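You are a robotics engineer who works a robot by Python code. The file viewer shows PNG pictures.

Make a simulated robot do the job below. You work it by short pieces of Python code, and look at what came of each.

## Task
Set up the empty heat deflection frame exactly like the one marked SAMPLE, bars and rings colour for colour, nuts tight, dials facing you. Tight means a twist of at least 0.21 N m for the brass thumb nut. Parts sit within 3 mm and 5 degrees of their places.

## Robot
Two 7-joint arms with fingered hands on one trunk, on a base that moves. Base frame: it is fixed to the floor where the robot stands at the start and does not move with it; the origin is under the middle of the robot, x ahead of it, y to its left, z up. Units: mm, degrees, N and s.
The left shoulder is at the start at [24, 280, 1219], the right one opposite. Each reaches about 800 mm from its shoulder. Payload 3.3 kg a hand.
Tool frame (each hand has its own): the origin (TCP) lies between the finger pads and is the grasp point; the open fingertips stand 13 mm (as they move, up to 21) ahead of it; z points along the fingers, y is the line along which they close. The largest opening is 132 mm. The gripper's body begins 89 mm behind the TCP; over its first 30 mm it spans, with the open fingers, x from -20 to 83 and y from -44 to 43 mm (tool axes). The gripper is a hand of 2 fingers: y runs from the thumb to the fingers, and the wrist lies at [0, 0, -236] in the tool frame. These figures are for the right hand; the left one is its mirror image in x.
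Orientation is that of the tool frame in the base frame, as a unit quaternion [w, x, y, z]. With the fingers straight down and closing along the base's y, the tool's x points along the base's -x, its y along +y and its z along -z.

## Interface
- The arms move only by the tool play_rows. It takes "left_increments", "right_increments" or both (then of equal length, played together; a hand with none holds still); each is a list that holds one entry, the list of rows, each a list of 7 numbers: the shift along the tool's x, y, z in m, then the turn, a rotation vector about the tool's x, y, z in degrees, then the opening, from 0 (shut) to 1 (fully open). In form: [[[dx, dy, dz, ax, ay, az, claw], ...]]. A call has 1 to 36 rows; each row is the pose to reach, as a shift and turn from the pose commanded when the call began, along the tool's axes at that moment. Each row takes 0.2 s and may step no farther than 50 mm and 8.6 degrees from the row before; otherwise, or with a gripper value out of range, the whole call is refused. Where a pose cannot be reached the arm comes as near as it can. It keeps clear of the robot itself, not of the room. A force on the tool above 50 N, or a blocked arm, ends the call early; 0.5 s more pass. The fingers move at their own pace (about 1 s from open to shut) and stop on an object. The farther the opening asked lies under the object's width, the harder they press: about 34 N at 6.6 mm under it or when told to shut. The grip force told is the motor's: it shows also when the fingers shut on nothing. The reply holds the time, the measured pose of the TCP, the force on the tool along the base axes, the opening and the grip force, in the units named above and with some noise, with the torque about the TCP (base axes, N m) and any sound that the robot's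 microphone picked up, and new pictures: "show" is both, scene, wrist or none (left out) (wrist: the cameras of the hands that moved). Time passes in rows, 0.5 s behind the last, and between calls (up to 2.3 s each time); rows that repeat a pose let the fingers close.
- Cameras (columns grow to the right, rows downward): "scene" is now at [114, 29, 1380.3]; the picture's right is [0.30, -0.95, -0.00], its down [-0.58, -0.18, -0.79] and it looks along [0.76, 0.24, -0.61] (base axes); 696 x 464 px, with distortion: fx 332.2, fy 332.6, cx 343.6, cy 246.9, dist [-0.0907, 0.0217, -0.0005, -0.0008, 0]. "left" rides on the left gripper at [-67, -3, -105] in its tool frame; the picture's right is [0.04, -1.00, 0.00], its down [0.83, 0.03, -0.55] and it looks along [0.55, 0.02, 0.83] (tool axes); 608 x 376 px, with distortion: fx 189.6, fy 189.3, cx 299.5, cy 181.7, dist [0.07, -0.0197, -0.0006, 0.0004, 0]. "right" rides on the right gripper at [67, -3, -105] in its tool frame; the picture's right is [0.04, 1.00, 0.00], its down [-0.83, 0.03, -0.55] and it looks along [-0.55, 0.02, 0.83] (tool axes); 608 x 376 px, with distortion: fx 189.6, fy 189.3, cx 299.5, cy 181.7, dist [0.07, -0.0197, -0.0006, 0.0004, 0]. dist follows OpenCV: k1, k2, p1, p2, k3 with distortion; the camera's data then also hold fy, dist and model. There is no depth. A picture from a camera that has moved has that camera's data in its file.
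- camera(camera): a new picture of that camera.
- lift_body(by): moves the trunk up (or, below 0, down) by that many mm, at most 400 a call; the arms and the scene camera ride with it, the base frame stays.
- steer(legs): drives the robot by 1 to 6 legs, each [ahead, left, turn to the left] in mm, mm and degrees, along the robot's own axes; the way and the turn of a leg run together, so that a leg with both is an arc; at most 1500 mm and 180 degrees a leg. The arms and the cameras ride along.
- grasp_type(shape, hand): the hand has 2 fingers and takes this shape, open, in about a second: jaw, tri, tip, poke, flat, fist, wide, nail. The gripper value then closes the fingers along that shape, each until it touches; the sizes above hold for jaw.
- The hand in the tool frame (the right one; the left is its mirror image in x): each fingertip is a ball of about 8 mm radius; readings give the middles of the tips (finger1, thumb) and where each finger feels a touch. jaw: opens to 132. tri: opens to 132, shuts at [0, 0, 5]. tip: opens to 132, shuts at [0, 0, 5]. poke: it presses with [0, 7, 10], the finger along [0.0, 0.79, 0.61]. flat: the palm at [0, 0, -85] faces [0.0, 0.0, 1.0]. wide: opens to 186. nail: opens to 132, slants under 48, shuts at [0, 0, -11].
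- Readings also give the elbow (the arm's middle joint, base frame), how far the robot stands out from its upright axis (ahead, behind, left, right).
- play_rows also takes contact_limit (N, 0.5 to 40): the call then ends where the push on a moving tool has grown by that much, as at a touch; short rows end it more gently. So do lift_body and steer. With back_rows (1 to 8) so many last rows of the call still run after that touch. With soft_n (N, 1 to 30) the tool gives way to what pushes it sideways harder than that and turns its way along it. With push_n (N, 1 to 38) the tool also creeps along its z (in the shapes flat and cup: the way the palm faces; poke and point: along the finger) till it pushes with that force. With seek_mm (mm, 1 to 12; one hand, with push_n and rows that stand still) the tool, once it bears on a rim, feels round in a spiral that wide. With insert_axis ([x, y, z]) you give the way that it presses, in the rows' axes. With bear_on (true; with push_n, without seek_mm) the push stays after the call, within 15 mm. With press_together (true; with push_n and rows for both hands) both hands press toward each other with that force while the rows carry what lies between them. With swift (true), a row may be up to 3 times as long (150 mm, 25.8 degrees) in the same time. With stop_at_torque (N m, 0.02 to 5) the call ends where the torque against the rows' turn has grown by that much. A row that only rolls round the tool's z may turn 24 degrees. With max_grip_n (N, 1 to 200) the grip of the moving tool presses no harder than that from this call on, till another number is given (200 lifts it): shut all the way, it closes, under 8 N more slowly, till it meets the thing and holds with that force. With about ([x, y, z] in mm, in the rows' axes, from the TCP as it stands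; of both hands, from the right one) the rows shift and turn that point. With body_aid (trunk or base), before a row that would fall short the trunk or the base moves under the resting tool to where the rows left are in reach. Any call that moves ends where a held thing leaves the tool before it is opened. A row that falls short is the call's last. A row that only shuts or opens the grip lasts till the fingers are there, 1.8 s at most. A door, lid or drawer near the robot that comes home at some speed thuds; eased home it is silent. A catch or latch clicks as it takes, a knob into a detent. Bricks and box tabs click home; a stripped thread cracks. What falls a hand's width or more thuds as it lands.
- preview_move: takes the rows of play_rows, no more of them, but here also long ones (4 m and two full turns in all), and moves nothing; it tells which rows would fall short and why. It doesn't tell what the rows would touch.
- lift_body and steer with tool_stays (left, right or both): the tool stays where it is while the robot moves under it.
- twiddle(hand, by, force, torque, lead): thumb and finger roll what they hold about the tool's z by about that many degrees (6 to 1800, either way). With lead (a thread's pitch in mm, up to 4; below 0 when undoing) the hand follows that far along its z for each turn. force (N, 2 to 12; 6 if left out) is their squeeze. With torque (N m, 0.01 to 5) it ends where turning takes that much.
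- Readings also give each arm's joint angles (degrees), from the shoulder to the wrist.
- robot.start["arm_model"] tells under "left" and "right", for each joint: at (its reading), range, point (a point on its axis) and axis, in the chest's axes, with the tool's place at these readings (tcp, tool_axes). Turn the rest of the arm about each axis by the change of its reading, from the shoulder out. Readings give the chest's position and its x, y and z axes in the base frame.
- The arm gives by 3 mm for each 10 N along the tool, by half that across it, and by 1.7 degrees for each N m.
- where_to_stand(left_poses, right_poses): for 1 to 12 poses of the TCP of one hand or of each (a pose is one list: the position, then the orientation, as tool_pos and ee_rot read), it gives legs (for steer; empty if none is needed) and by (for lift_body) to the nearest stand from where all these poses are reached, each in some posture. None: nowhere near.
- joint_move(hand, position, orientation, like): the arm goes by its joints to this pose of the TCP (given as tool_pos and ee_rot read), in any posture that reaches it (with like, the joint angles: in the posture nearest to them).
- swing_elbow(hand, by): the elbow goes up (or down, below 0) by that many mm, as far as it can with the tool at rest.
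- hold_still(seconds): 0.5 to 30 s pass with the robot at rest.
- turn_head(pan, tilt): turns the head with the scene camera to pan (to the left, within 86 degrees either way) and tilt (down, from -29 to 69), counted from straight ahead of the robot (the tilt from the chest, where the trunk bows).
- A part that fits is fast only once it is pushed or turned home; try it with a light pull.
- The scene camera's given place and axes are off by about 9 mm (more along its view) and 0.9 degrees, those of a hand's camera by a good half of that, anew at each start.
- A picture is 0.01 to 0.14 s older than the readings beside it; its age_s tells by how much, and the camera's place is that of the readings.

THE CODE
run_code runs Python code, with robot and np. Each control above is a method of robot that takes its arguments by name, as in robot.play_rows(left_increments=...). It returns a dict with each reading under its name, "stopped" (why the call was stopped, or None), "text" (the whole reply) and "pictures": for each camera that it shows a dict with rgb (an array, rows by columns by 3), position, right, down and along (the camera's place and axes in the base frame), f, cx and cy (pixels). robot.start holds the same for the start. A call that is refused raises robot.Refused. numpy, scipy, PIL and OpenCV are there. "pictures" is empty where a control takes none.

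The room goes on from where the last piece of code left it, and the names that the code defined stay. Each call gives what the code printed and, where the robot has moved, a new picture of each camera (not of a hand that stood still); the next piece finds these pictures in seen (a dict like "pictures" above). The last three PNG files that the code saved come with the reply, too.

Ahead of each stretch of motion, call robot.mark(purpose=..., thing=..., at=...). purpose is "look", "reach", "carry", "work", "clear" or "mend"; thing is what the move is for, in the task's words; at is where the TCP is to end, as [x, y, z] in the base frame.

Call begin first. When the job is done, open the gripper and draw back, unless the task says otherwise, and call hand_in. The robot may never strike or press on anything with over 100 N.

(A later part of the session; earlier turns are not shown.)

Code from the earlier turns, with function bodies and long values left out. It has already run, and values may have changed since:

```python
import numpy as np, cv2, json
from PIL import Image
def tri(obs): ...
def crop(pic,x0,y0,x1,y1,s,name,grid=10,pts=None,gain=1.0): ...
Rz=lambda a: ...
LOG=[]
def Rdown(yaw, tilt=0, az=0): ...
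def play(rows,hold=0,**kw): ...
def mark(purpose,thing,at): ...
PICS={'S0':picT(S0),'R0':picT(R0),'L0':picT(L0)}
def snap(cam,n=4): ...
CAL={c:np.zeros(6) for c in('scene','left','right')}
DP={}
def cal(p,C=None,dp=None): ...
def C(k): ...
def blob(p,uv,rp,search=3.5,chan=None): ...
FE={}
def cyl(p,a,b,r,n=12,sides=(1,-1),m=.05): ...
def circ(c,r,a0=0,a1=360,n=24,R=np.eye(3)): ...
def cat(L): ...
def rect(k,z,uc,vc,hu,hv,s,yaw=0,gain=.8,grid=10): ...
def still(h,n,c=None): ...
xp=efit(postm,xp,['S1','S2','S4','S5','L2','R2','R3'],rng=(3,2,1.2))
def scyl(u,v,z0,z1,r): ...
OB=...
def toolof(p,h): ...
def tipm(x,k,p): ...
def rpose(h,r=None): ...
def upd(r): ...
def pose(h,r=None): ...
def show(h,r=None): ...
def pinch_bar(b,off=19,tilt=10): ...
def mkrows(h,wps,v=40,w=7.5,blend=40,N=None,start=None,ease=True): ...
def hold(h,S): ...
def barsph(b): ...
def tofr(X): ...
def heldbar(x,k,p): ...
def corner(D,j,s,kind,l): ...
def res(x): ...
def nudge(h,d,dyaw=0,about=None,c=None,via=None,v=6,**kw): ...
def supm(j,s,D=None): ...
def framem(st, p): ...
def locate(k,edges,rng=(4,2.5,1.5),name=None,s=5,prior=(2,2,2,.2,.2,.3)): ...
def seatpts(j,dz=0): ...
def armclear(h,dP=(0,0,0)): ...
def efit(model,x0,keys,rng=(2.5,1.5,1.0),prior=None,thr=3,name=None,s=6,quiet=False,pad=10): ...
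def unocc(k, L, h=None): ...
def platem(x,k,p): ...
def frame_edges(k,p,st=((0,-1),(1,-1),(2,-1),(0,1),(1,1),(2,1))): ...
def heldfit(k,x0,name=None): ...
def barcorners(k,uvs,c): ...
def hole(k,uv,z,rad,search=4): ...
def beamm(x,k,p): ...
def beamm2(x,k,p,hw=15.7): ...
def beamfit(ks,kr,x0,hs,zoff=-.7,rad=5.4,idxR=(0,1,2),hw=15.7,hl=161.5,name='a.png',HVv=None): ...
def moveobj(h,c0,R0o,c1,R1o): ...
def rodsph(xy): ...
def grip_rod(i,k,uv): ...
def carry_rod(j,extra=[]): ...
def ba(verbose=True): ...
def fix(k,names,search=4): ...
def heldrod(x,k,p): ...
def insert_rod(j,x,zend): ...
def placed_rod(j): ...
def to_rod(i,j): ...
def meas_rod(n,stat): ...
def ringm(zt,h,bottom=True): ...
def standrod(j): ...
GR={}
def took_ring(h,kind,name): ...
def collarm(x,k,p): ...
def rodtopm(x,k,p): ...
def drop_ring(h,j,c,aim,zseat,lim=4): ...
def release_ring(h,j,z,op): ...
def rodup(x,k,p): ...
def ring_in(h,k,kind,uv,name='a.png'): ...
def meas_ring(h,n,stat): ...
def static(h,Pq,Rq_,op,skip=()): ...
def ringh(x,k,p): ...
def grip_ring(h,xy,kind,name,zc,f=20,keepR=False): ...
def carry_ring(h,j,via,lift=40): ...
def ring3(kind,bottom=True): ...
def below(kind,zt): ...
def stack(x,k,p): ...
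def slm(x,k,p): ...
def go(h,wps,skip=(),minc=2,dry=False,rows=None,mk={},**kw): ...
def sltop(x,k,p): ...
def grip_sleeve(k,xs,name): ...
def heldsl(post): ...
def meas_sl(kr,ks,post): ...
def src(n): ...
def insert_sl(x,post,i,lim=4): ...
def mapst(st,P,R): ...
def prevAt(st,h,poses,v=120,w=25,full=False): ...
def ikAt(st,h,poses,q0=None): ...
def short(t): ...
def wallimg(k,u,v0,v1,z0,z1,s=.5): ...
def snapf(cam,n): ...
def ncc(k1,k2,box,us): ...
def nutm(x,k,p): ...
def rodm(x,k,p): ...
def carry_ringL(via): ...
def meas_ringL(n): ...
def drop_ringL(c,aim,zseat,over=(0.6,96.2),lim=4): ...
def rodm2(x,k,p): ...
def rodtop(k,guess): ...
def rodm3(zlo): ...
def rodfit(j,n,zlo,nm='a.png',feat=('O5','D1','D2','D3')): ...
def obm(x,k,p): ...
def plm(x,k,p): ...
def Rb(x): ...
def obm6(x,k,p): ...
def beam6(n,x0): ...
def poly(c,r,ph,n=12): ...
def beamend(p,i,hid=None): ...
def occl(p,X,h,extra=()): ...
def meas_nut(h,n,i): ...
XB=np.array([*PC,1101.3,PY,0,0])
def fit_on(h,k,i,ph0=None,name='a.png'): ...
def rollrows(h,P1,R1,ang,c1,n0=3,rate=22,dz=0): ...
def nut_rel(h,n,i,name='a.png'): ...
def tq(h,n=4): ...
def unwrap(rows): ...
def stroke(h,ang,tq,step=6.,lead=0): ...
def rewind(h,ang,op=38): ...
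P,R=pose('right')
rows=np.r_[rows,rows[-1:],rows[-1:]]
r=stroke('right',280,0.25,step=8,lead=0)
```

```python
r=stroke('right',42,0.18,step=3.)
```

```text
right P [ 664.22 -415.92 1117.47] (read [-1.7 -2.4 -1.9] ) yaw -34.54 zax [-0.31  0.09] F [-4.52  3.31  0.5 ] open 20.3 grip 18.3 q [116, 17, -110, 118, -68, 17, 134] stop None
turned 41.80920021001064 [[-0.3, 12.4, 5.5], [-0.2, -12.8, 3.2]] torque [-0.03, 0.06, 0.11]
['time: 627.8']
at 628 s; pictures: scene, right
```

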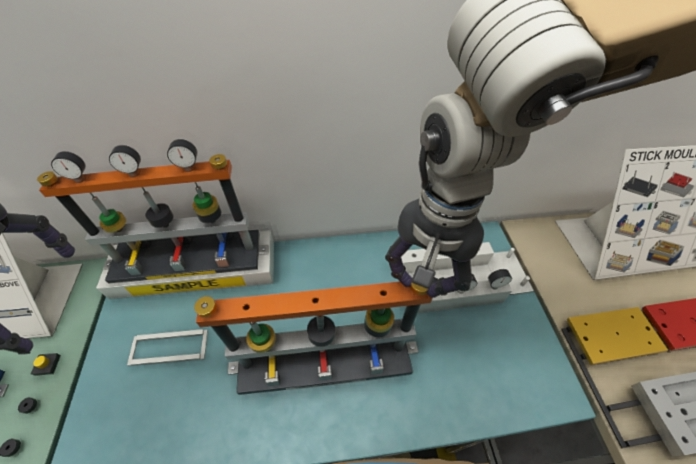

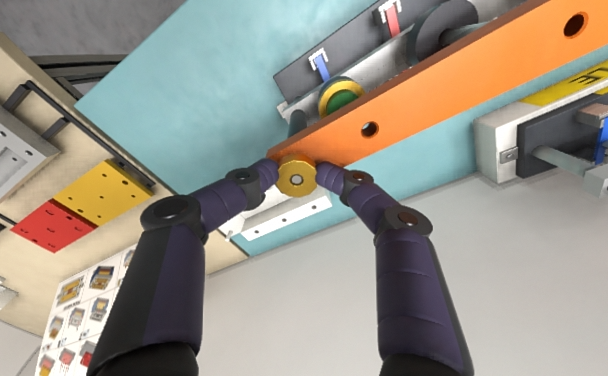

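```python
PICS['R91']=snap('right');PICS['S91']=snap('scene');PICS['L91']=snap('left')
Image.fromarray(np.hstack([cv2.resize((255*(PICS[k]['rgb'][138:208,256:340]/255.)**.8).astype(np.uint8),None,fx=9,fy=9,interpolation=cv2.INTER_CUBIC) for k in ('R89','R91')])).save('b.png')
for l in LOG[-14:]:print(l['time'],l['right_torque'],l['right_contact_force'],l['right_opening'],l.get('right_touch'),l['right_fingertips'],[k for k in l if 'sound' in k or 'heard' in k])
print(r['text'])
```

```text
567.1 [-0.04, 0.02, -0.01] [-1.9, -0.9, 0.0] 23.5 [[-0.1, 13.7, 3.7], [-0.2, -12.2, 3.6]] [[0.1, 19.6, 4.5], [0.2, -18.6, 3.9]] []
572.3 [-0.02, 0.01, 0.06] [-2.0, -1.0, 0.4] 22.6 [[0.4, 13.9, 3.8], [0.2, -11.3, 3.9]] [[0.1, 19.6, 4.5], [0.2, -17.3, 4.0]] []
578.2 [0.01, -0.02, -0.01] [-0.4, -0.2, -0.4] 23.3 [[0.9, 13.8, 5.0], [-1.2, -13.7, 3.9]] [[-0.2, 18.7, 4.9], [0.5, -19.4, 4.0]] []
582.4 [0.04, -0.02, 0.02] [-2.3, 1.1, -0.3] 21.9 [[1.0, 13.9, 5.1], [-0.2, -11.2, 3.5]] [[-0.2, 18.7, 4.9], [-0.4, -18.0, 4.0]] []
588.5 [0.04, 0.0, -0.02] [0.0, 0.7, -0.1] 25.7 [[1.3, 13.2, 4.9], [0.4, -13.5, 3.4]] [[-0.3, 19.8, 4.9], [-0.2, -19.9, 3.7]] []
592.8 [0.01, 0.01, 0.03] [-1.2, 0.7, 0.3] 23.3 [[0.7, 13.8, 4.7], [-0.8, -12.1, 3.1]] [[-0.2, 18.9, 3.9], [0.0, -17.4, 4.1]] []
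598.5 [0.02, 0.0, -0.02] [-1.6, 0.6, -0.9] 22.0 [[1.4, 14.1, 4.6], [-1.2, -13.8, 4.6]] [[-0.2, 18.9, 3.9], [0.0, -17.4, 4.1]] []
605.5 [0.02, 0.02, 0.07] [-0.6, -0.4, 0.1] 21.6 [[0.1, 14.0, 5.1], [0.1, -11.6, 4.0]] [[0.4, 18.7, 5.0], [0.0, -17.4, 4.1]] []
611.8 [0.0, -0.08, 0.21] [0.2, -0.1, 0.2] 22.4 [[-5.9, 19.6, 14.2], [3.6, -17.3, 8.7]] [[0.8, 21.5, 5.6], [0.5, -18.8, 4.5]] []
612.6 [0.11, -0.1, 0.07] [-1.4, 7.0, 0.0] 21.7 [[-3.2, 17.1, 12.2], [-1.0, -12.9, 5.5]] [[0.0, 20.3, 6.2], [0.5, -17.2, 3.9]] []
615.0 [0.01, 0.02, 0.0] [-0.4, -0.3, -0.1] 34.8 None [[-0.1, 26.7, 5.3], [-0.2, -27.6, 5.4]] []
616.6 [0.03, -0.04, -0.03] [0.8, 1.0, -0.1] 21.1 [[0.1, 13.8, 5.2], [-0.8, -13.2, 4.0]] [[0.4, 18.2, 4.7], [-0.6, -17.8, 3.3]] []
623.9 [0.01, 0.0, 0.17] [-0.7, -1.1, -1.3] 20.2 [[-0.3, 12.9, 4.9], [1.1, -13.2, 3.8]] [[0.4, 18.2, 4.7], [-0.6, -17.8, 3.3]] []
627.8 [-0.03, 0.06, 0.11] [-5.6, -0.2, 0.5] 20.3 [[-0.3, 12.4, 5.5], [-0.2, -12.8, 3.2]] [[0.4, 18.2, 4.7], [-0.6, -17.8, 3.3]] []
time: 627.8
left_tool_pos: [500.0, 446.9, 1187.9]
left_ee_rot: [-0.003, 0.894, -0.447, 0.004]
left_contact_force: [0.0, -1.0, -0.2]
left_torque: [0.06, 0.02, -0.01]
left_opening: 109.3
left_finger_force: 0.1
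left_shape: tip
left_fingertips: [[0.7, 62.5, 4.5], [-0.4, -64.0, 4.9]]
left_joint angles: [137.7, 44.1, -124.3, 121.8, -73.8, 27.9, -19.8]
left_elbow: [288.6, 476.2, 1524.4]
right_tool_pos: [779.3, 81.0, 1115.6]
right_ee_rot: [-0.003, -0.033, 0.999, -0.001]
right_contact_force: [-5.6, -0.2, 0.5]
right_torque: [-0.03, 0.06, 0.11]
right_opening: 20.3
right_finger_force: 18.3
right_shape: tip
right_fingertips: [[0.4, 18.2, 4.7], [-0.6, -17.8, 3.3]]
right_touch: [[-0.3, 12.4, 5.5], [-0.2, -12.8, 3.2]]
right_joint angles: [116.5, 17.1, -110.2, 117.8, -67.5, 16.9, 134.2]
right_elbow: [868.0, -96.5, 1486.4]
right joints allow a turn about the tool's z of: [40.0, -310.0]
trunk travel left (down, up): [-647.0, 114.0]
robot x, y, heading: [436.5, -6.7, 38.4]
stands out: [406.0, 282.0, 540.0, 402.0]
chest position: [438.0, -0.2, 1365.6]
chest axes: [[0.7839, 0.6209, -0.0046], [-0.6209, 0.7839, -0.0015], [0.0026, 0.004, 1.0]]
head pan, tilt: [-8.1, 51.9]
at 628 s; pictures: b.png
```

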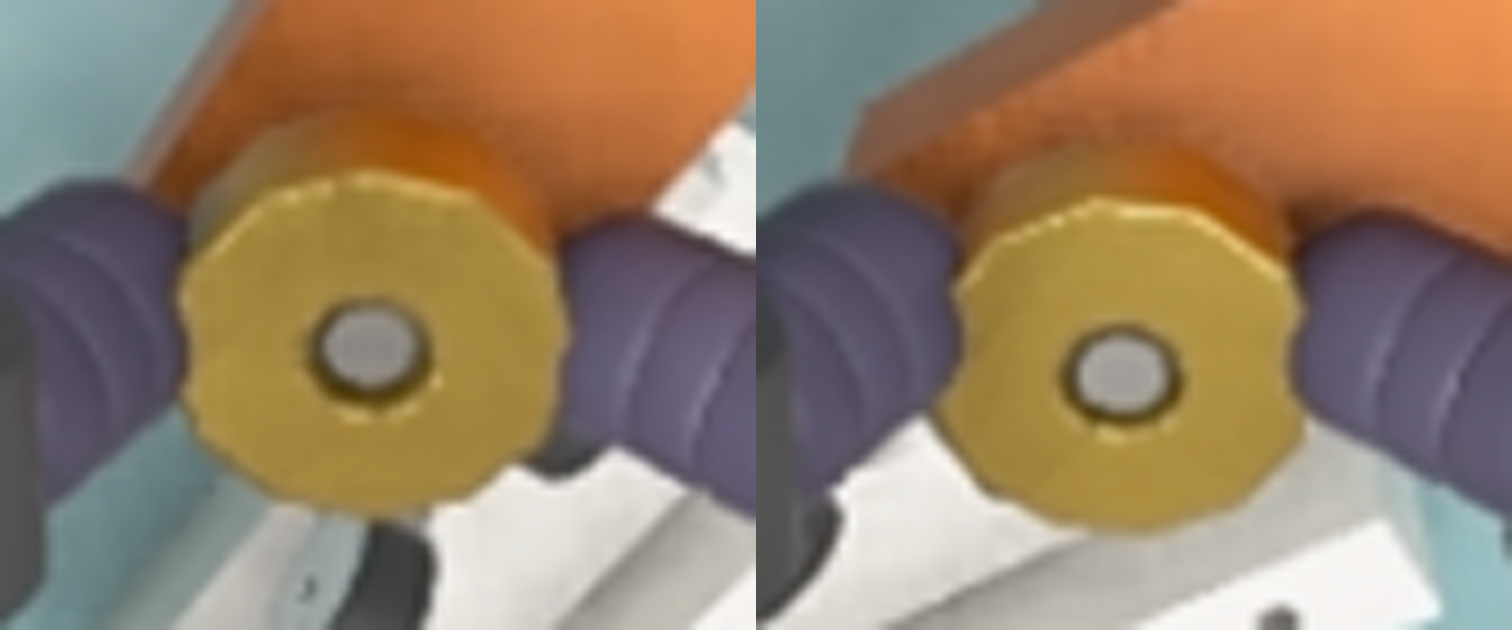

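```python
mark('mend','brass thumb nut',np.r_[xp[2:4],1117.3])
rows=[[0]*6+[36/132]]+[list(r_) for r_ in rollrows('right',None,None,-45,36/132)]
r=play({'right':unwrap(rows)});print(r.get('right_touch'))
c,x=nut_rel('right',92,1)
im=rect(cal(PICS['R92'],CAL,np.r_[x[1:4],0,0,0]),x[0],*(xp[2:4]+x[4:6]),20,20,14);Image.fromarray(im).save('b.png')
```

```text
right P [ 663.86 -417.7  1117.25] (read [ 0.7 -1.5  0.7] ) yaw 10.21 zax [-0.11 -0.2 ] F [-0.2  -0.74  0.6 ] open 36.6 grip 0.1 q [119, 16, -113, 118, -65, 18, 90] stop None
None
fit [1117.33    0.96   -0.55    0.85    0.64   -0.21] sd [0.58 0.24 0.11 0.54 0.28 0.14] n 92 / 98 inl 92 med px 0.16
nut top minus TCP (T axes) [ 1.49 -0.2  -0.77] tool [-1.44 -0.46  0.76] over beam 16.033999392954684
at 631 s; pictures: scene, right, a.png, b.png
```

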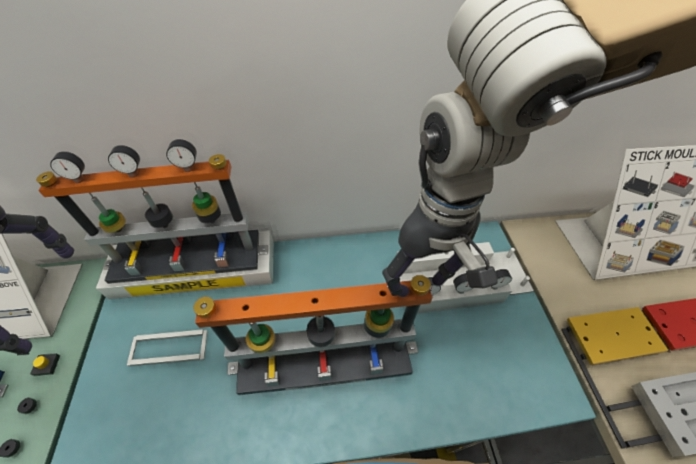

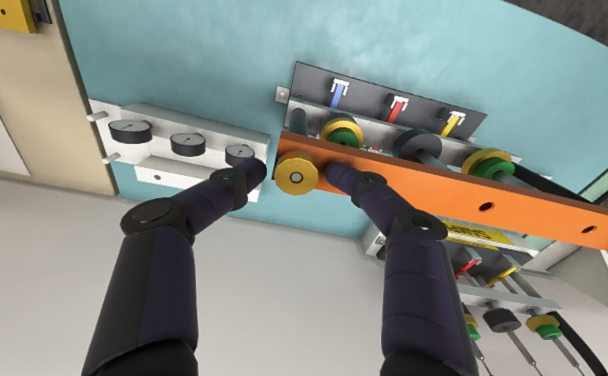

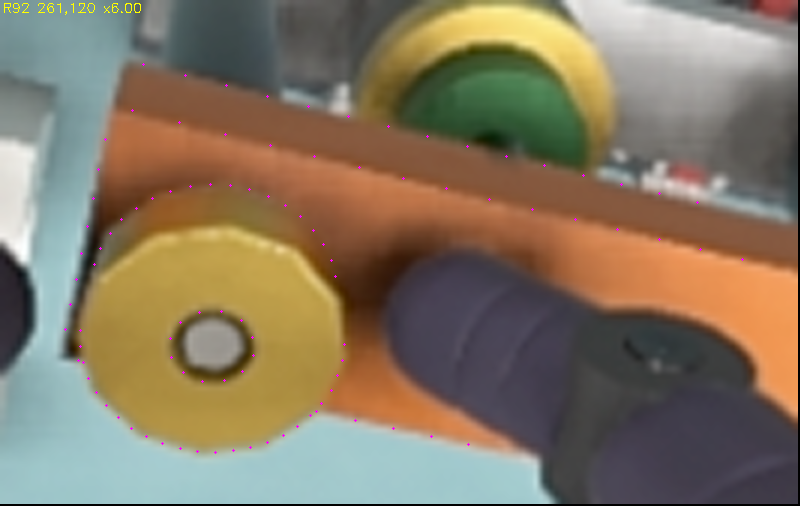

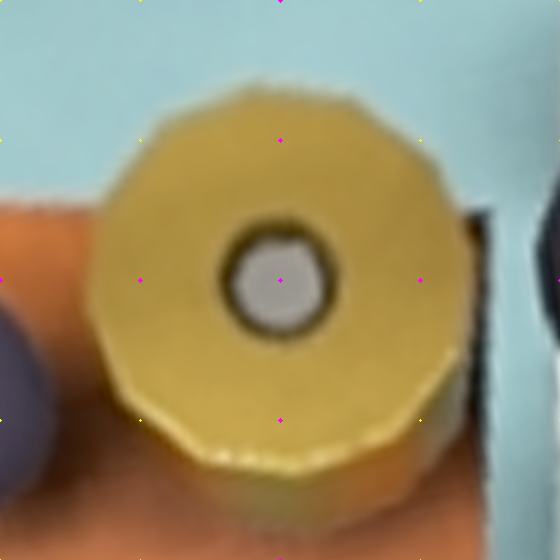

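```python
mark('work','brass thumb nut',np.r_[xp[2:4],1117.3])
P,R=pose('right');rows=mkrows('right',[(P+[2.0,-.1,-.3],Rdown(23),33/132)],v=3,w=6);rows=np.r_[rows,rows[-1:],rows[-1:]];rows[-2:,6]=0
r=play({'right':rows},max_grip_n=30);print(r['right_touch'],r['right_torque'])
assert max(t[2] for t in r['right_touch'])<7
PICS['R93']=snap('right')
r=stroke('right',30,0.30+max(0,-r['right_torque'][2]),step=2.5)
PICS['R94']=snap('right')
Image.fromarray(np.hstack([cv2.resize((255*(PICS[k]['rgb'][138:208,256:340]/255.)**.8).astype(np.uint8),None,fx=9,fy=9,interpolation=cv2.INTER_CUBIC) for k in ('R93','R94')])).save('b.png')
```

```text
right P [ 666.77 -418.81 1115.89] (read [-0.5 -1.4  0.9] ) yaw 22.83 zax [-0.06  0.05] F [-0.47 -0.27 -0.3 ] open 21.1 grip 29.8 q [119, 16, -114, 118, -64, 18, 77] stop None
[[1.2, 13.4, 5.3], [-1.1, -11.9, 4.0]] [0.0, 0.01, -0.1]
right P [ 667.61 -417.76 1115.93] (read [-1.4 -2.5  1.1] ) yaw -6.32 zax [ 0.09 -0.12] F [ 1.63 -0.52  0.7 ] open 21.1 grip 30.2 q [118, 17, -112, 118, -66, 17, 106] stop None
turned 29.155403693422528 [[-1.4, 14.5, 6.0], [0.1, -11.4, 3.3]] torque [0.02, 0.01, 0.37]
['time: 637.0']
at 637 s; pictures: scene, right, b.png
```

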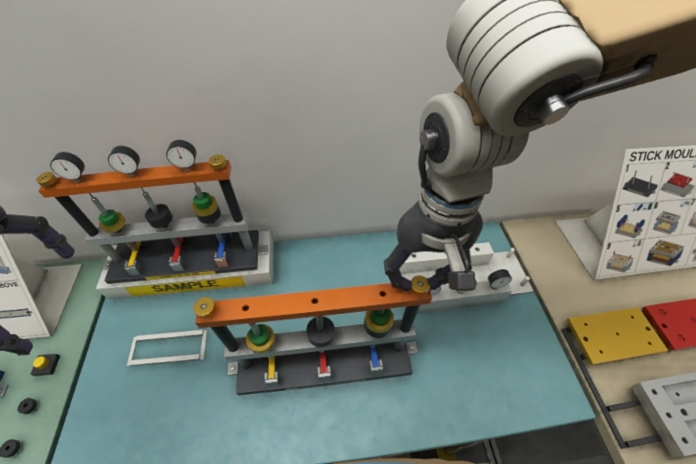

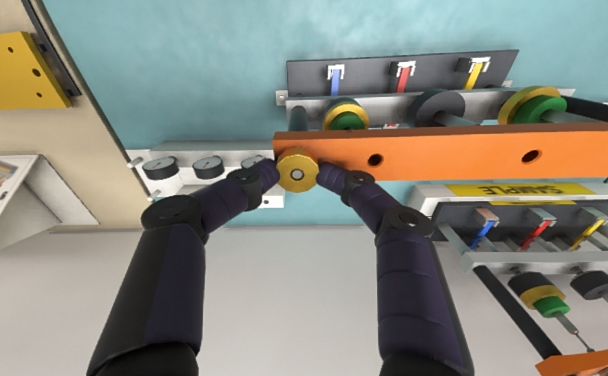

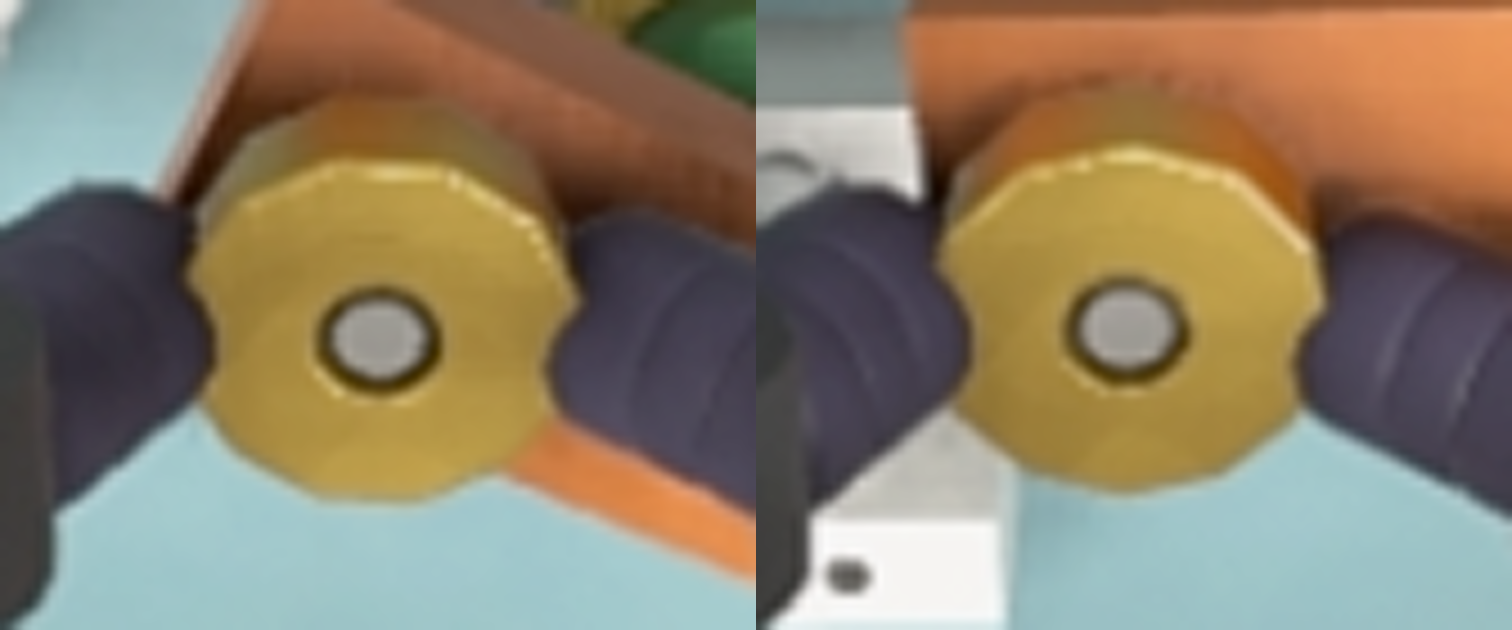

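```python
mark('clear','brass thumb nut',np.r_[xp[2:4],1160])
r=play(still('right',2,40/132));OB['NUT1']=scyl(*xp[2:4],1101,1116,14)
PICS['R95']=snap('right');PICS['S95']=snap('scene');PICS['L95']=snap('left')
crop(PICS['R90'],335,45,475,215,7,'a.png');crop(PICS['R92'],80,90,280,200,7,'b.png');crop(PICS['L84'],470,200,608,320,9,'c.png')
```

```text
right P [ 667.13 -417.04 1116.6 ] (read [-2.  -1.4  0.3] ) yaw -7.05 zax [ 0.07 -0.06] F [-0.11 -0.3   0.  ] open 41.0 grip 0.2 q [117, 17, -112, 118, -66, 17, 107] stop None
at 638 s; pictures: scene, right, a.png, b.png, c.png
```

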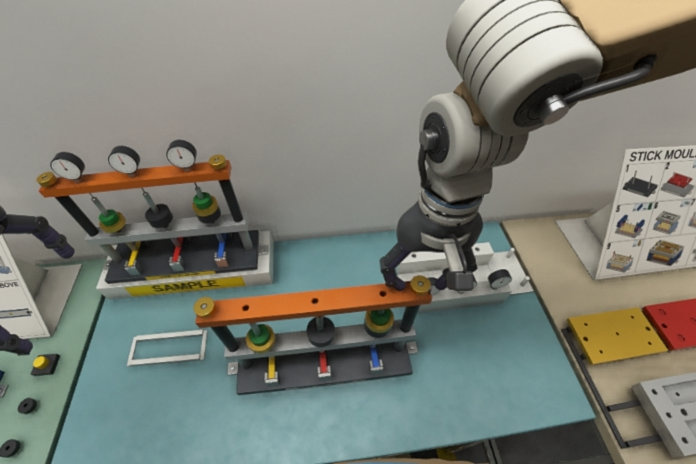

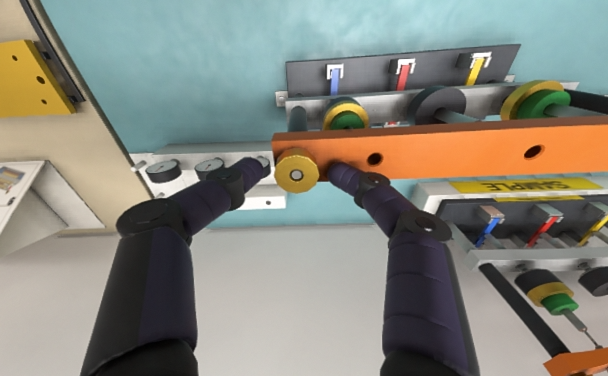

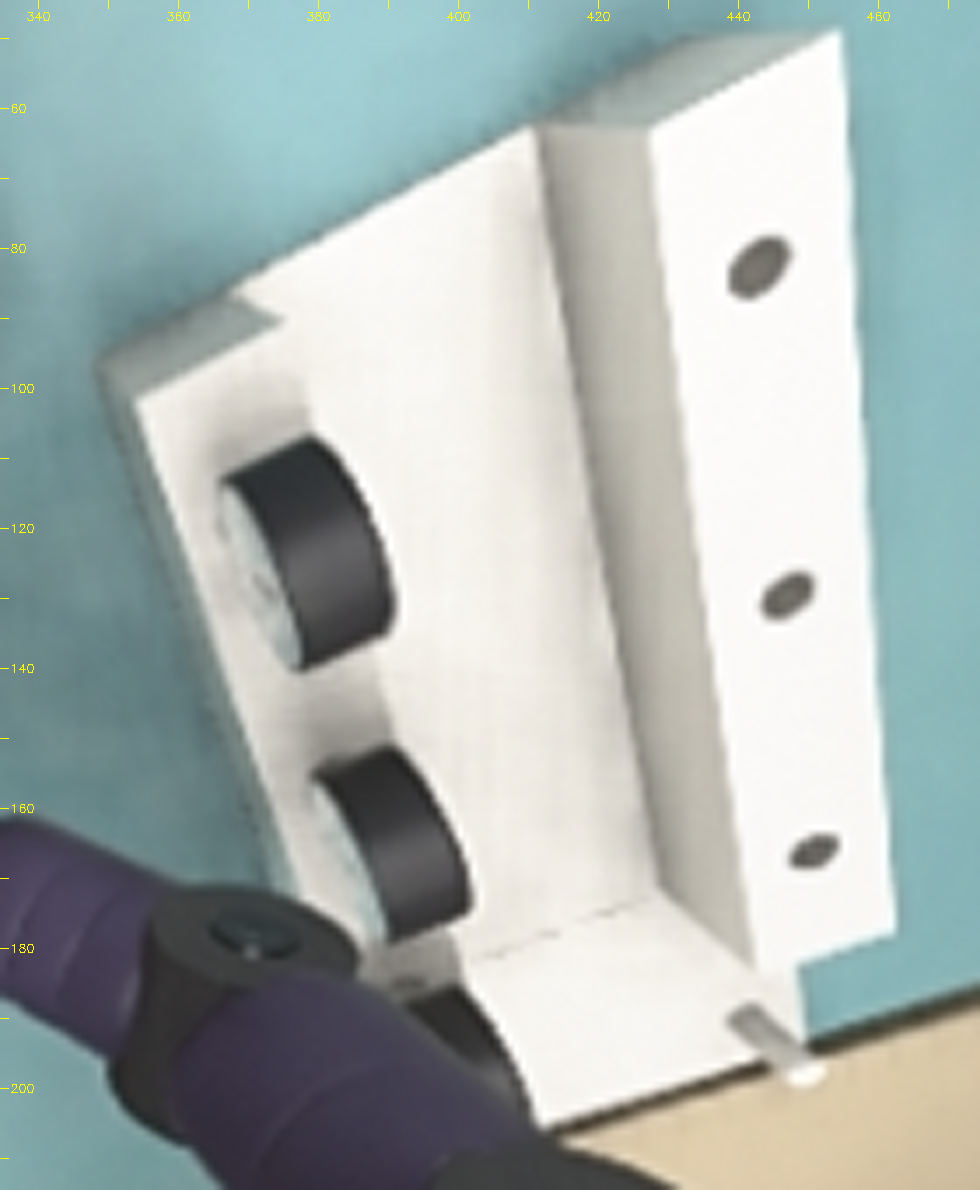

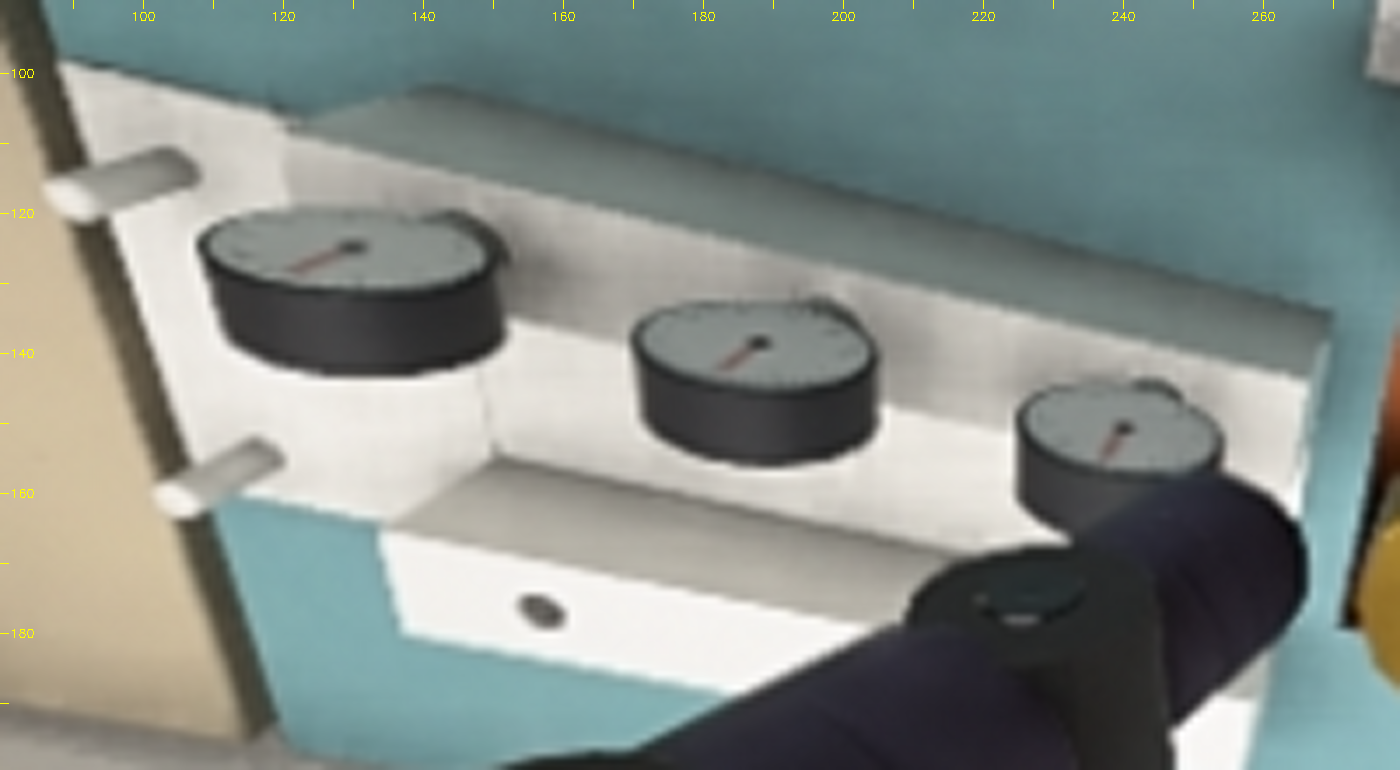

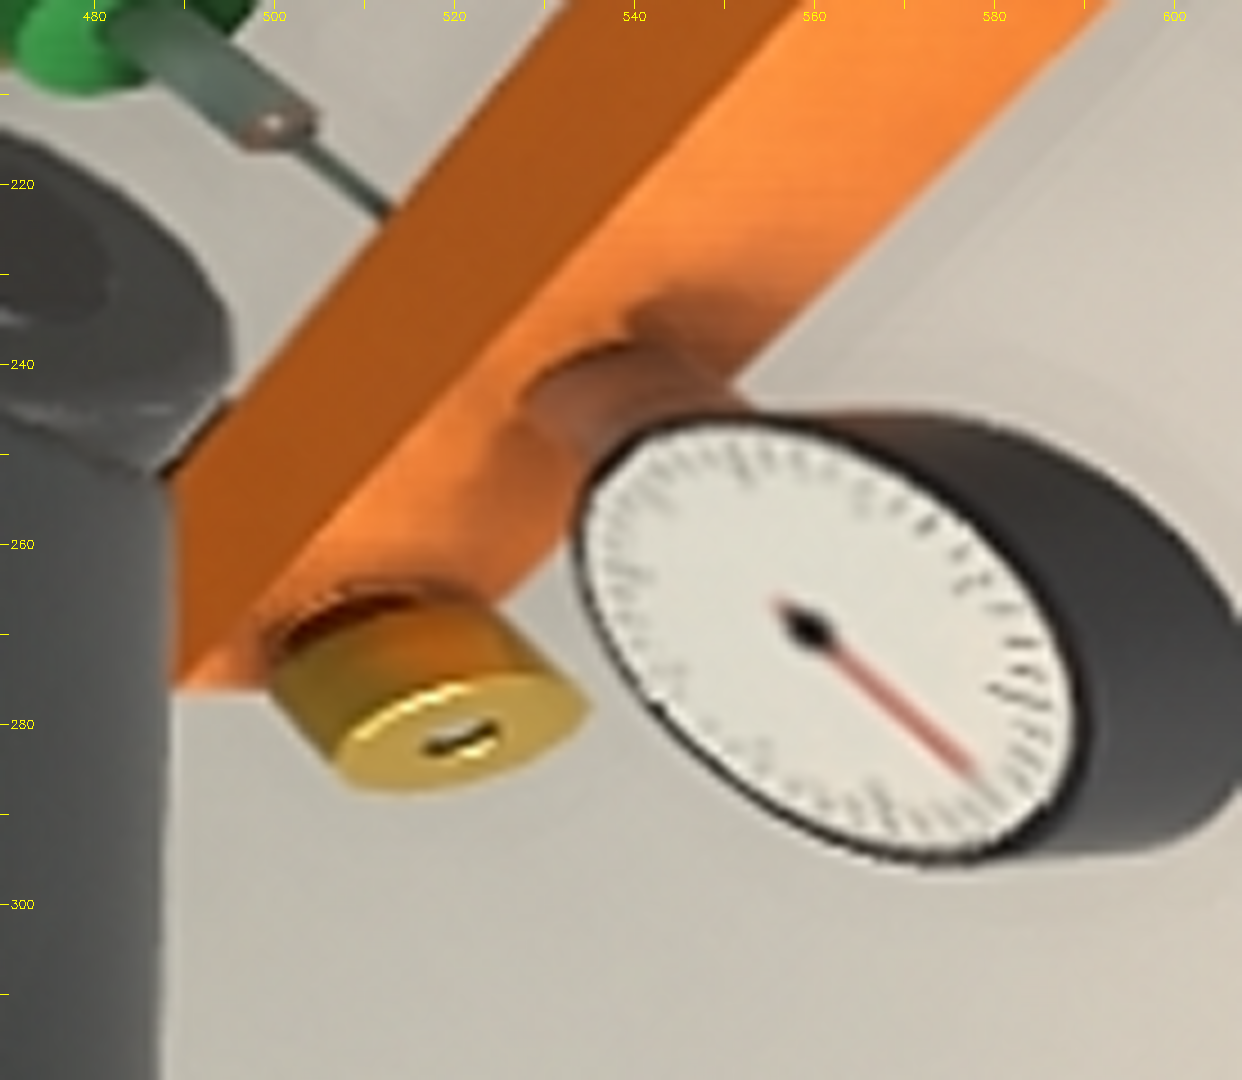

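```python
YZ=np.array([[0,0,1],[1,0,0],[0,1,0.]])
def dialE(c,Q,p,r=25,t=20,ri=23.3):
    c=np.array(c,float);cam=Q.T@(p['position']-c);ph=np.degrees(np.arctan2(cam[2],cam[1]));rho=np.hypot(cam[1],cam[2]);al=np.degrees(np.arccos(min(1,r/rho)));M=Q@YZ;a=Q[:,0];f=c-a*t/2;b=c+a*t/2
    L=cyl(p,f,b,r,5,m=.15)
    if cam[0]<-t/2-12:
        L+=[circ(b,r,ph-al+8,ph+al-8,16,M),circ(f-a*.3,ri,ph-al+15,ph+al-15,16,M)]
        L+=[circ(f,r,ph+al+8,ph+al+40,4,M),circ(f,r,ph-al-40,ph-al-8,4,M)] if k_out else []
    else:L+=[circ(b,r,ph-al+8,ph+al-8,16,M),circ(f,r,ph-al+8,ph+al-8,16,M)]
    return L
k_out=False
fix('R92',['D1','D2','D3']);fix('R90',['D1','D2']);DP.pop('R90')
DI={}
for n in ('D1','D2','D3'):
    x=efit(lambda x,k,p:dialE(x[:3],Rz(x[3]),p,x[4],x[5],x[6]),[*(FE[n]+[11,0,0]),-1,25,21,23.3],['R92','R52','S52','S49'],rng=(2.5,1.5,1),name='a.png',s=8);DI[n]=x
```

```text
fix R92 [-0.18 -0.02  0.4  -0.03 -0.    0.01] {'D1': 0.2, 'D2': 0.1, 'D3': 0.1}
fix R90 [-0.32  0.73 -0.39  0.04  0.02 -0.  ] {'D1': 3.6}
fit [ 756.41 -493.18  942.2    -0.94   21.58   21.8    20.09] sd [0.33 0.17 0.39 0.51 0.16 0.58 0.75] n 140 / 168 inl 126 med px 0.18
fit [ 753.79 -568.29  942.47   -2.03   21.63   23.36   23.13] sd [0.27 0.2  0.41 0.48 0.13 0.4  0.45] n 148 / 168 inl 127 med px 0.15
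fit [ 753.07 -643.57  942.63   -1.76   21.55   21.74   20.38] sd [0.33 0.29 0.43 0.55 0.12 0.46 0.64] n 152 / 168 inl 137 med px 0.18
at 638 s; pictures: a.png
```

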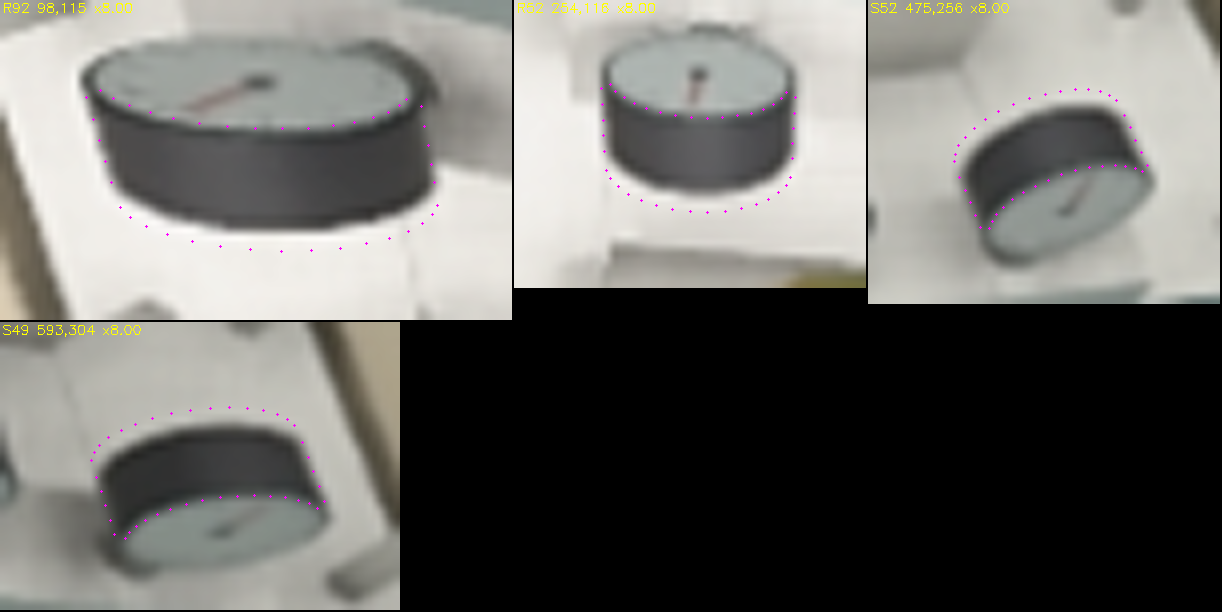

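```python
for n in ('D1','D2','D3'):
    x=efit(lambda x,k,p:dialE(x[:3],Rz(x[3]),p,x[4],x[5],x[6]),[*(FE[n]+[9.5,0,-.3]),-1,21.6,17,20.2],['R92','R52','S52','S49'],rng=(2,1.5,1),name='a.png',s=8);DI[n]=x
# sample dials
SD=[]
for k,pts in (('S50',[(226.6,132),(280,135.5),(336,140)]),('S52',[(63.5,167),(121,160.5),(179,154)])):SD.append([(C(k),blob(C(k),np.array(q,float),1.3,4)) for q in pts])
for j in range(3):print(tri([SD[0][j],SD[1][j]]+([(C('L84'),(559,269))] if j==2 else [])))
```

```text
fit [ 754.1  -493.13  942.3    -1.03   21.55   16.98   19.93] sd [0.23 0.15 0.31 0.48 0.14 0.38 0.41] n 156 / 168 inl 150 med px 0.12
fit [ 752.53 -568.29  942.52   -1.5    21.55   16.93   19.98] sd [0.25 0.17 0.33 0.45 0.12 0.37 0.43] n 168 / 168 inl 167 med px 0.12
fit [ 750.93 -643.44  942.67   -2.15   21.47   17.21   20.06] sd [0.31 0.25 0.38 0.52 0.12 0.45 0.61] n 167 / 168 inl 161 med px 0.15
(array([ 913.36,  109.67, 1183.94]), [[-0.0, -0.1], [0.0, 0.1]])
(array([ 911.68,   14.55, 1183.97]), [[-0.0, 0.0], [-0.0, -0.0]])
(array([ 908.73,  -81.04, 1184.28]), [[0.1, 0.0], [-0.0, 0.2], [0.6, 0.2]])
at 638 s; pictures: a.png
```

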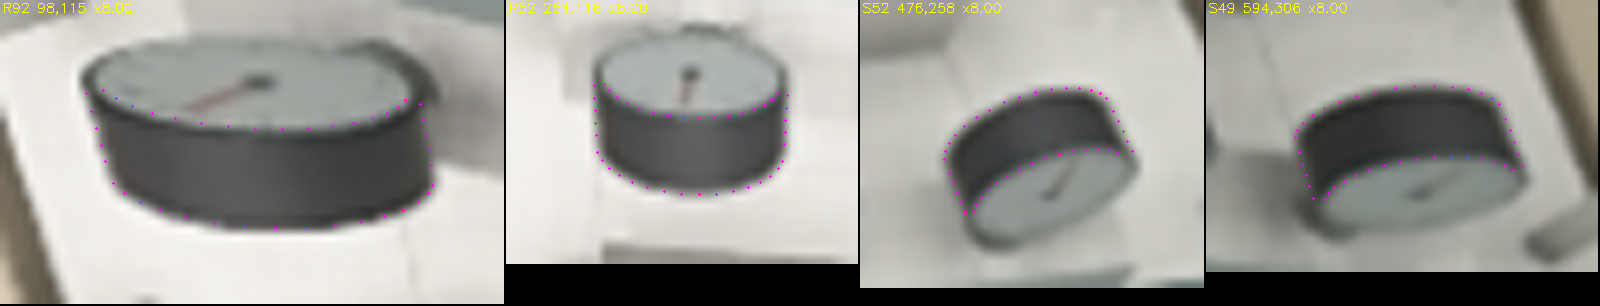

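```python
def sdial(c,r=21.6,t=17):
    c=np.array(c,float)
    def f(X):
        q=np.c_[np.hypot(X[:,1]-c[1],X[:,2]-c[2])-r,np.abs(X[:,0]-c[0])-t/2];a=np.linalg.norm(np.maximum(q,0),axis=1)+np.minimum(q.max(1),0)
        return np.minimum(a,scyl(c[0],c[1],c[2]-35,c[2],8)(X))
    return f
DC={'D1':np.array([754.1,-493.15,942.5]),'D2':np.array([752.5,-568.3,942.5]),'D3':np.array([750.95,-643.45,942.5])}
for j,n in enumerate(('D1','D2','D3')):OB['dial%d'%j]=sdial(DC[n])
HO=[XB[:3]+Rb(XB)@[0,a,0] for a in (95.3,0,-95.3)];print(HO)
P,R=pose('right');RD=Rdown(-1.2,15,88.8);Pg=DC['D3']-RD@[0,0,4.6];Ph=Pg-RD@[0,0,42]
Pt=HO[0]+[0,0,85]-RD@[0,0,4.6]
wp1=[(P+[0,0,28],R,44/132,15),(np.array([715,-560,1120.]),Rdown(-3,8,88.8),54/132,45),(Ph,RD,54/132,25)]
go('right',wp1+[(Pg,RD,54/132,20)],mk=dict(blend=25),dry=True,skip=['NUT1'])
go('right',wp1+[(Pg,RD,54/132,50),(Pg+[0,0,110],RD,.3,50),(np.array([705,-480,1215.]),RD,.3,50),(Pt+[5,-40,22],RD,.3,50),(Pt,RD,.3,50),(Pt-[0,0,52],RD,.3,50)],mk=dict(blend=25),dry=True,skip=['NUT1','dial2'],rows=mkrows('right',wp1[1:]+[(Pg,RD,54/132,50),(Pg+[0,0,110],RD,.3,50),(np.array([705,-480,1215.]),RD,.3,50),(Pt+[5,-40,22],RD,.3,50),(Pt,RD,.3,50),(Pt-[0,0,52],RD,.3,50)],N=36,blend=5))
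```

```text
[array([ 670.89, -175.82, 1101.3 ]), array([ 668.9, -271.1, 1101.3]), array([ 666.92, -366.38, 1101.3 ])]
clear: hand/orange 5@1, hand/dial2 5@16, hand/dial1 13@16, hand/rackF 13@16 | rows 16 ik 0.2 q [93, 47, -132, 78, -42, 22, 38]
clear: hand/post1 1@2, hand/orange 3@1, hand/dial1 16@16, hand/SL1 19@2 | rows 36 ik 0.0 q [115, -14, -106, 84, -55, 23, 106]
at 638 s; pictures: scene
```

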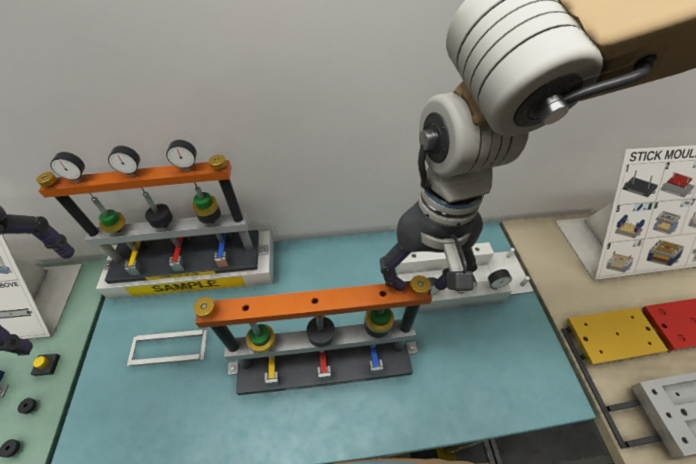

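```python
P,R=pose('right');RD=Rdown(-1.2,17,88.8);Pg=DC['D3']-RD@[0,0,4.6];Ph=Pg-RD@[0,0,40]
mark('reach','dial',Pg)
r=go('right',[(P+[0,0,30],R,44/132,15),(np.array([705,-540,1135.]),Rdown(-3,8,88.8),56/132,45),(Ph,RD,56/132,25)],mk=dict(blend=25),skip=['NUT1'],hold=1)
def dial_pre(n,name,a='a.png'):
    k='R%d'%n;PICS[k]=snap('right');P,R=pose('right');p=C(k);m0={}
    def m(x,k,p):
        X,T=cat(dialE(x[:3],Rz(x[3]),p,21.55,17,20))
        if k not in m0:m0[k]=~occl(p,X,'right')
        return [(X[m0[k]],T[m0[k]])]
    x=efit(m,[*DC[name],-1.2],[k],rng=(4,2.5,1.2),prior=[3,3,1,3],name=a,s=7);print('dial in pose frame minus known',x[:3]-DC[name],'tool',R.T@(x[:3]-P));return x
x=dial_pre(96,'D3')
```

```text
clear: hand/orange 5@1, hand/post1 14@1, hand/dial2 24@15, hand/SL1 24@1 | rows 15 ik 0.2 q [99, 51, -132, 80, -46, 26, 35]
right P [ 750.25 -657.84  985.96] (read [-1.3  0.4 -2. ] ) yaw -0.93 zax [ 0.59 16.66] F [-0.08  0.06 -0.5 ] open 55.6 grip 0.1 q [96, 53, -124, 81, -52, 22, 32] stop None
   off [-0.43 -1.36  0.81] touch None elbow [ 554. -771. 1373.]
fit [ 751.35 -643.71  944.54   -0.74] sd [0.31 0.22 0.53 0.42] n 42 / 42 inl 42 med px 0.17
dial in pose frame minus known [ 0.4  -0.26  2.04] tool [-0.63  1.49 43.75]
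at 642 s; pictures: scene, right, a.png
```

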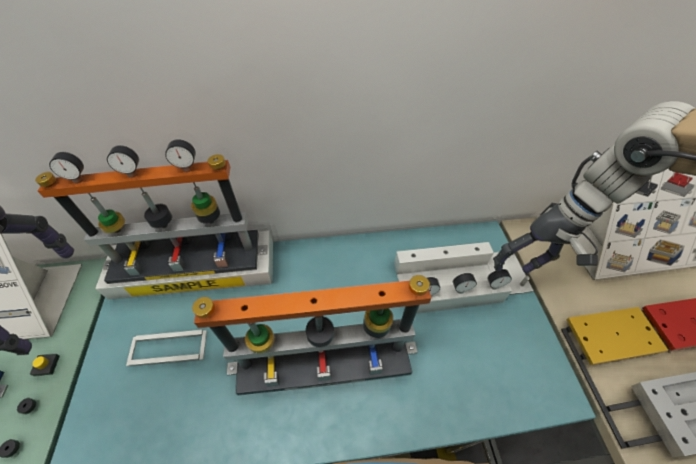

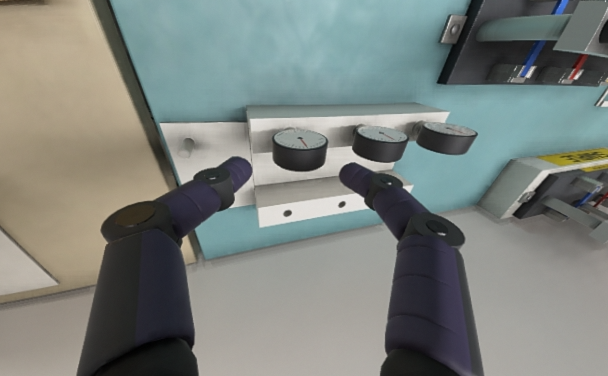

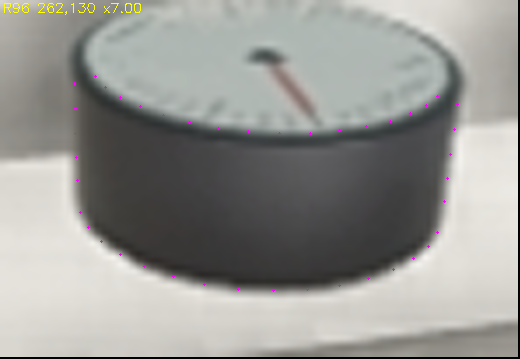

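```python
def grip_dial(x,name,ob,RD,n):
    c=np.array(x[:3]);c[2]=DC[name][2]+.75*(c[2]-DC[name][2]);Pg=c-RD@[0,0,4.8]
    go('right',[(Pg-RD@[0,0,22],RD,54/132),(Pg,RD,54/132)],mk=dict(v=12,w=3,blend=4),skip=[ob])
    r=play(still('right',2,0),max_grip_n=14);print(r.get('right_touch'),r['right_fingertips'],r['right_torque']);assert 34<r['right_opening']<45
    x=dial_pre(n,name);P,R=pose('right');OB.pop(ob);c=x[:3]
    hold('right',[[*(c+[0,13*np.cos(a),13*np.sin(a)]),9.5] for a in np.linspace(0,6.28,13)]+[[*(c-[0,0,28]),8]]+[[*(c-[0,0,z]),4] for z in (38,44,50)]+[[*(c-[0,0,z]),2] for z in np.linspace(55,75,6)])
    GR['d']=(R.T@(c-P),R.T@Rz(x[3]));return x
x=grip_dial(x,'D3','dial2',RD,97)
```

```text
clear: hand/rackF 14@5, hand/dial1 14@5, hand/table 65@5, hand/rackB 71@5 | rows 5 ik 0.2 q [90, 49, -124, 76, -47, 22, 33]
right P [ 750.98 -644.35  948.91] (read [ 0.2 -0.8 -2.2] ) yaw -1.18 zax [ 0.01 16.77] F [ 0.33  0.25 -0.1 ] open 53.8 grip 0.0 q [89, 50, -123, 77, -48, 21, 33] stop None
   off [-0.34  0.77  0.29] touch None elbow [ 570. -756. 1350.]
right P [ 751.04 -644.53  948.83] (read [ 0.3 -0.8 -2.2] ) yaw -1.2 zax [ 0.04 16.76] F [ 0.24 -0.19 -0.4 ] open 39.5 grip 14.5 q [89, 50, -123, 77, -48, 21, 33] stop None
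[[-0.5, 22.3, 3.8], [-0.3, -22.3, 4.5]] [[0.3, 27.4, 5.0], [-0.5, -28.1, 4.1]] [-0.02, -0.01, -0.01]
fit [ 749.8  -644.33  945.73   -0.86] sd [0.27 0.15 0.34 0.37] n 39 / 39 inl 39 med px 0.09
dial in pose frame minus known [-1.15 -0.88  3.23] tool [ 1.23 -0.74  3.02]
at 645 s; pictures: scene, right, a.png
```

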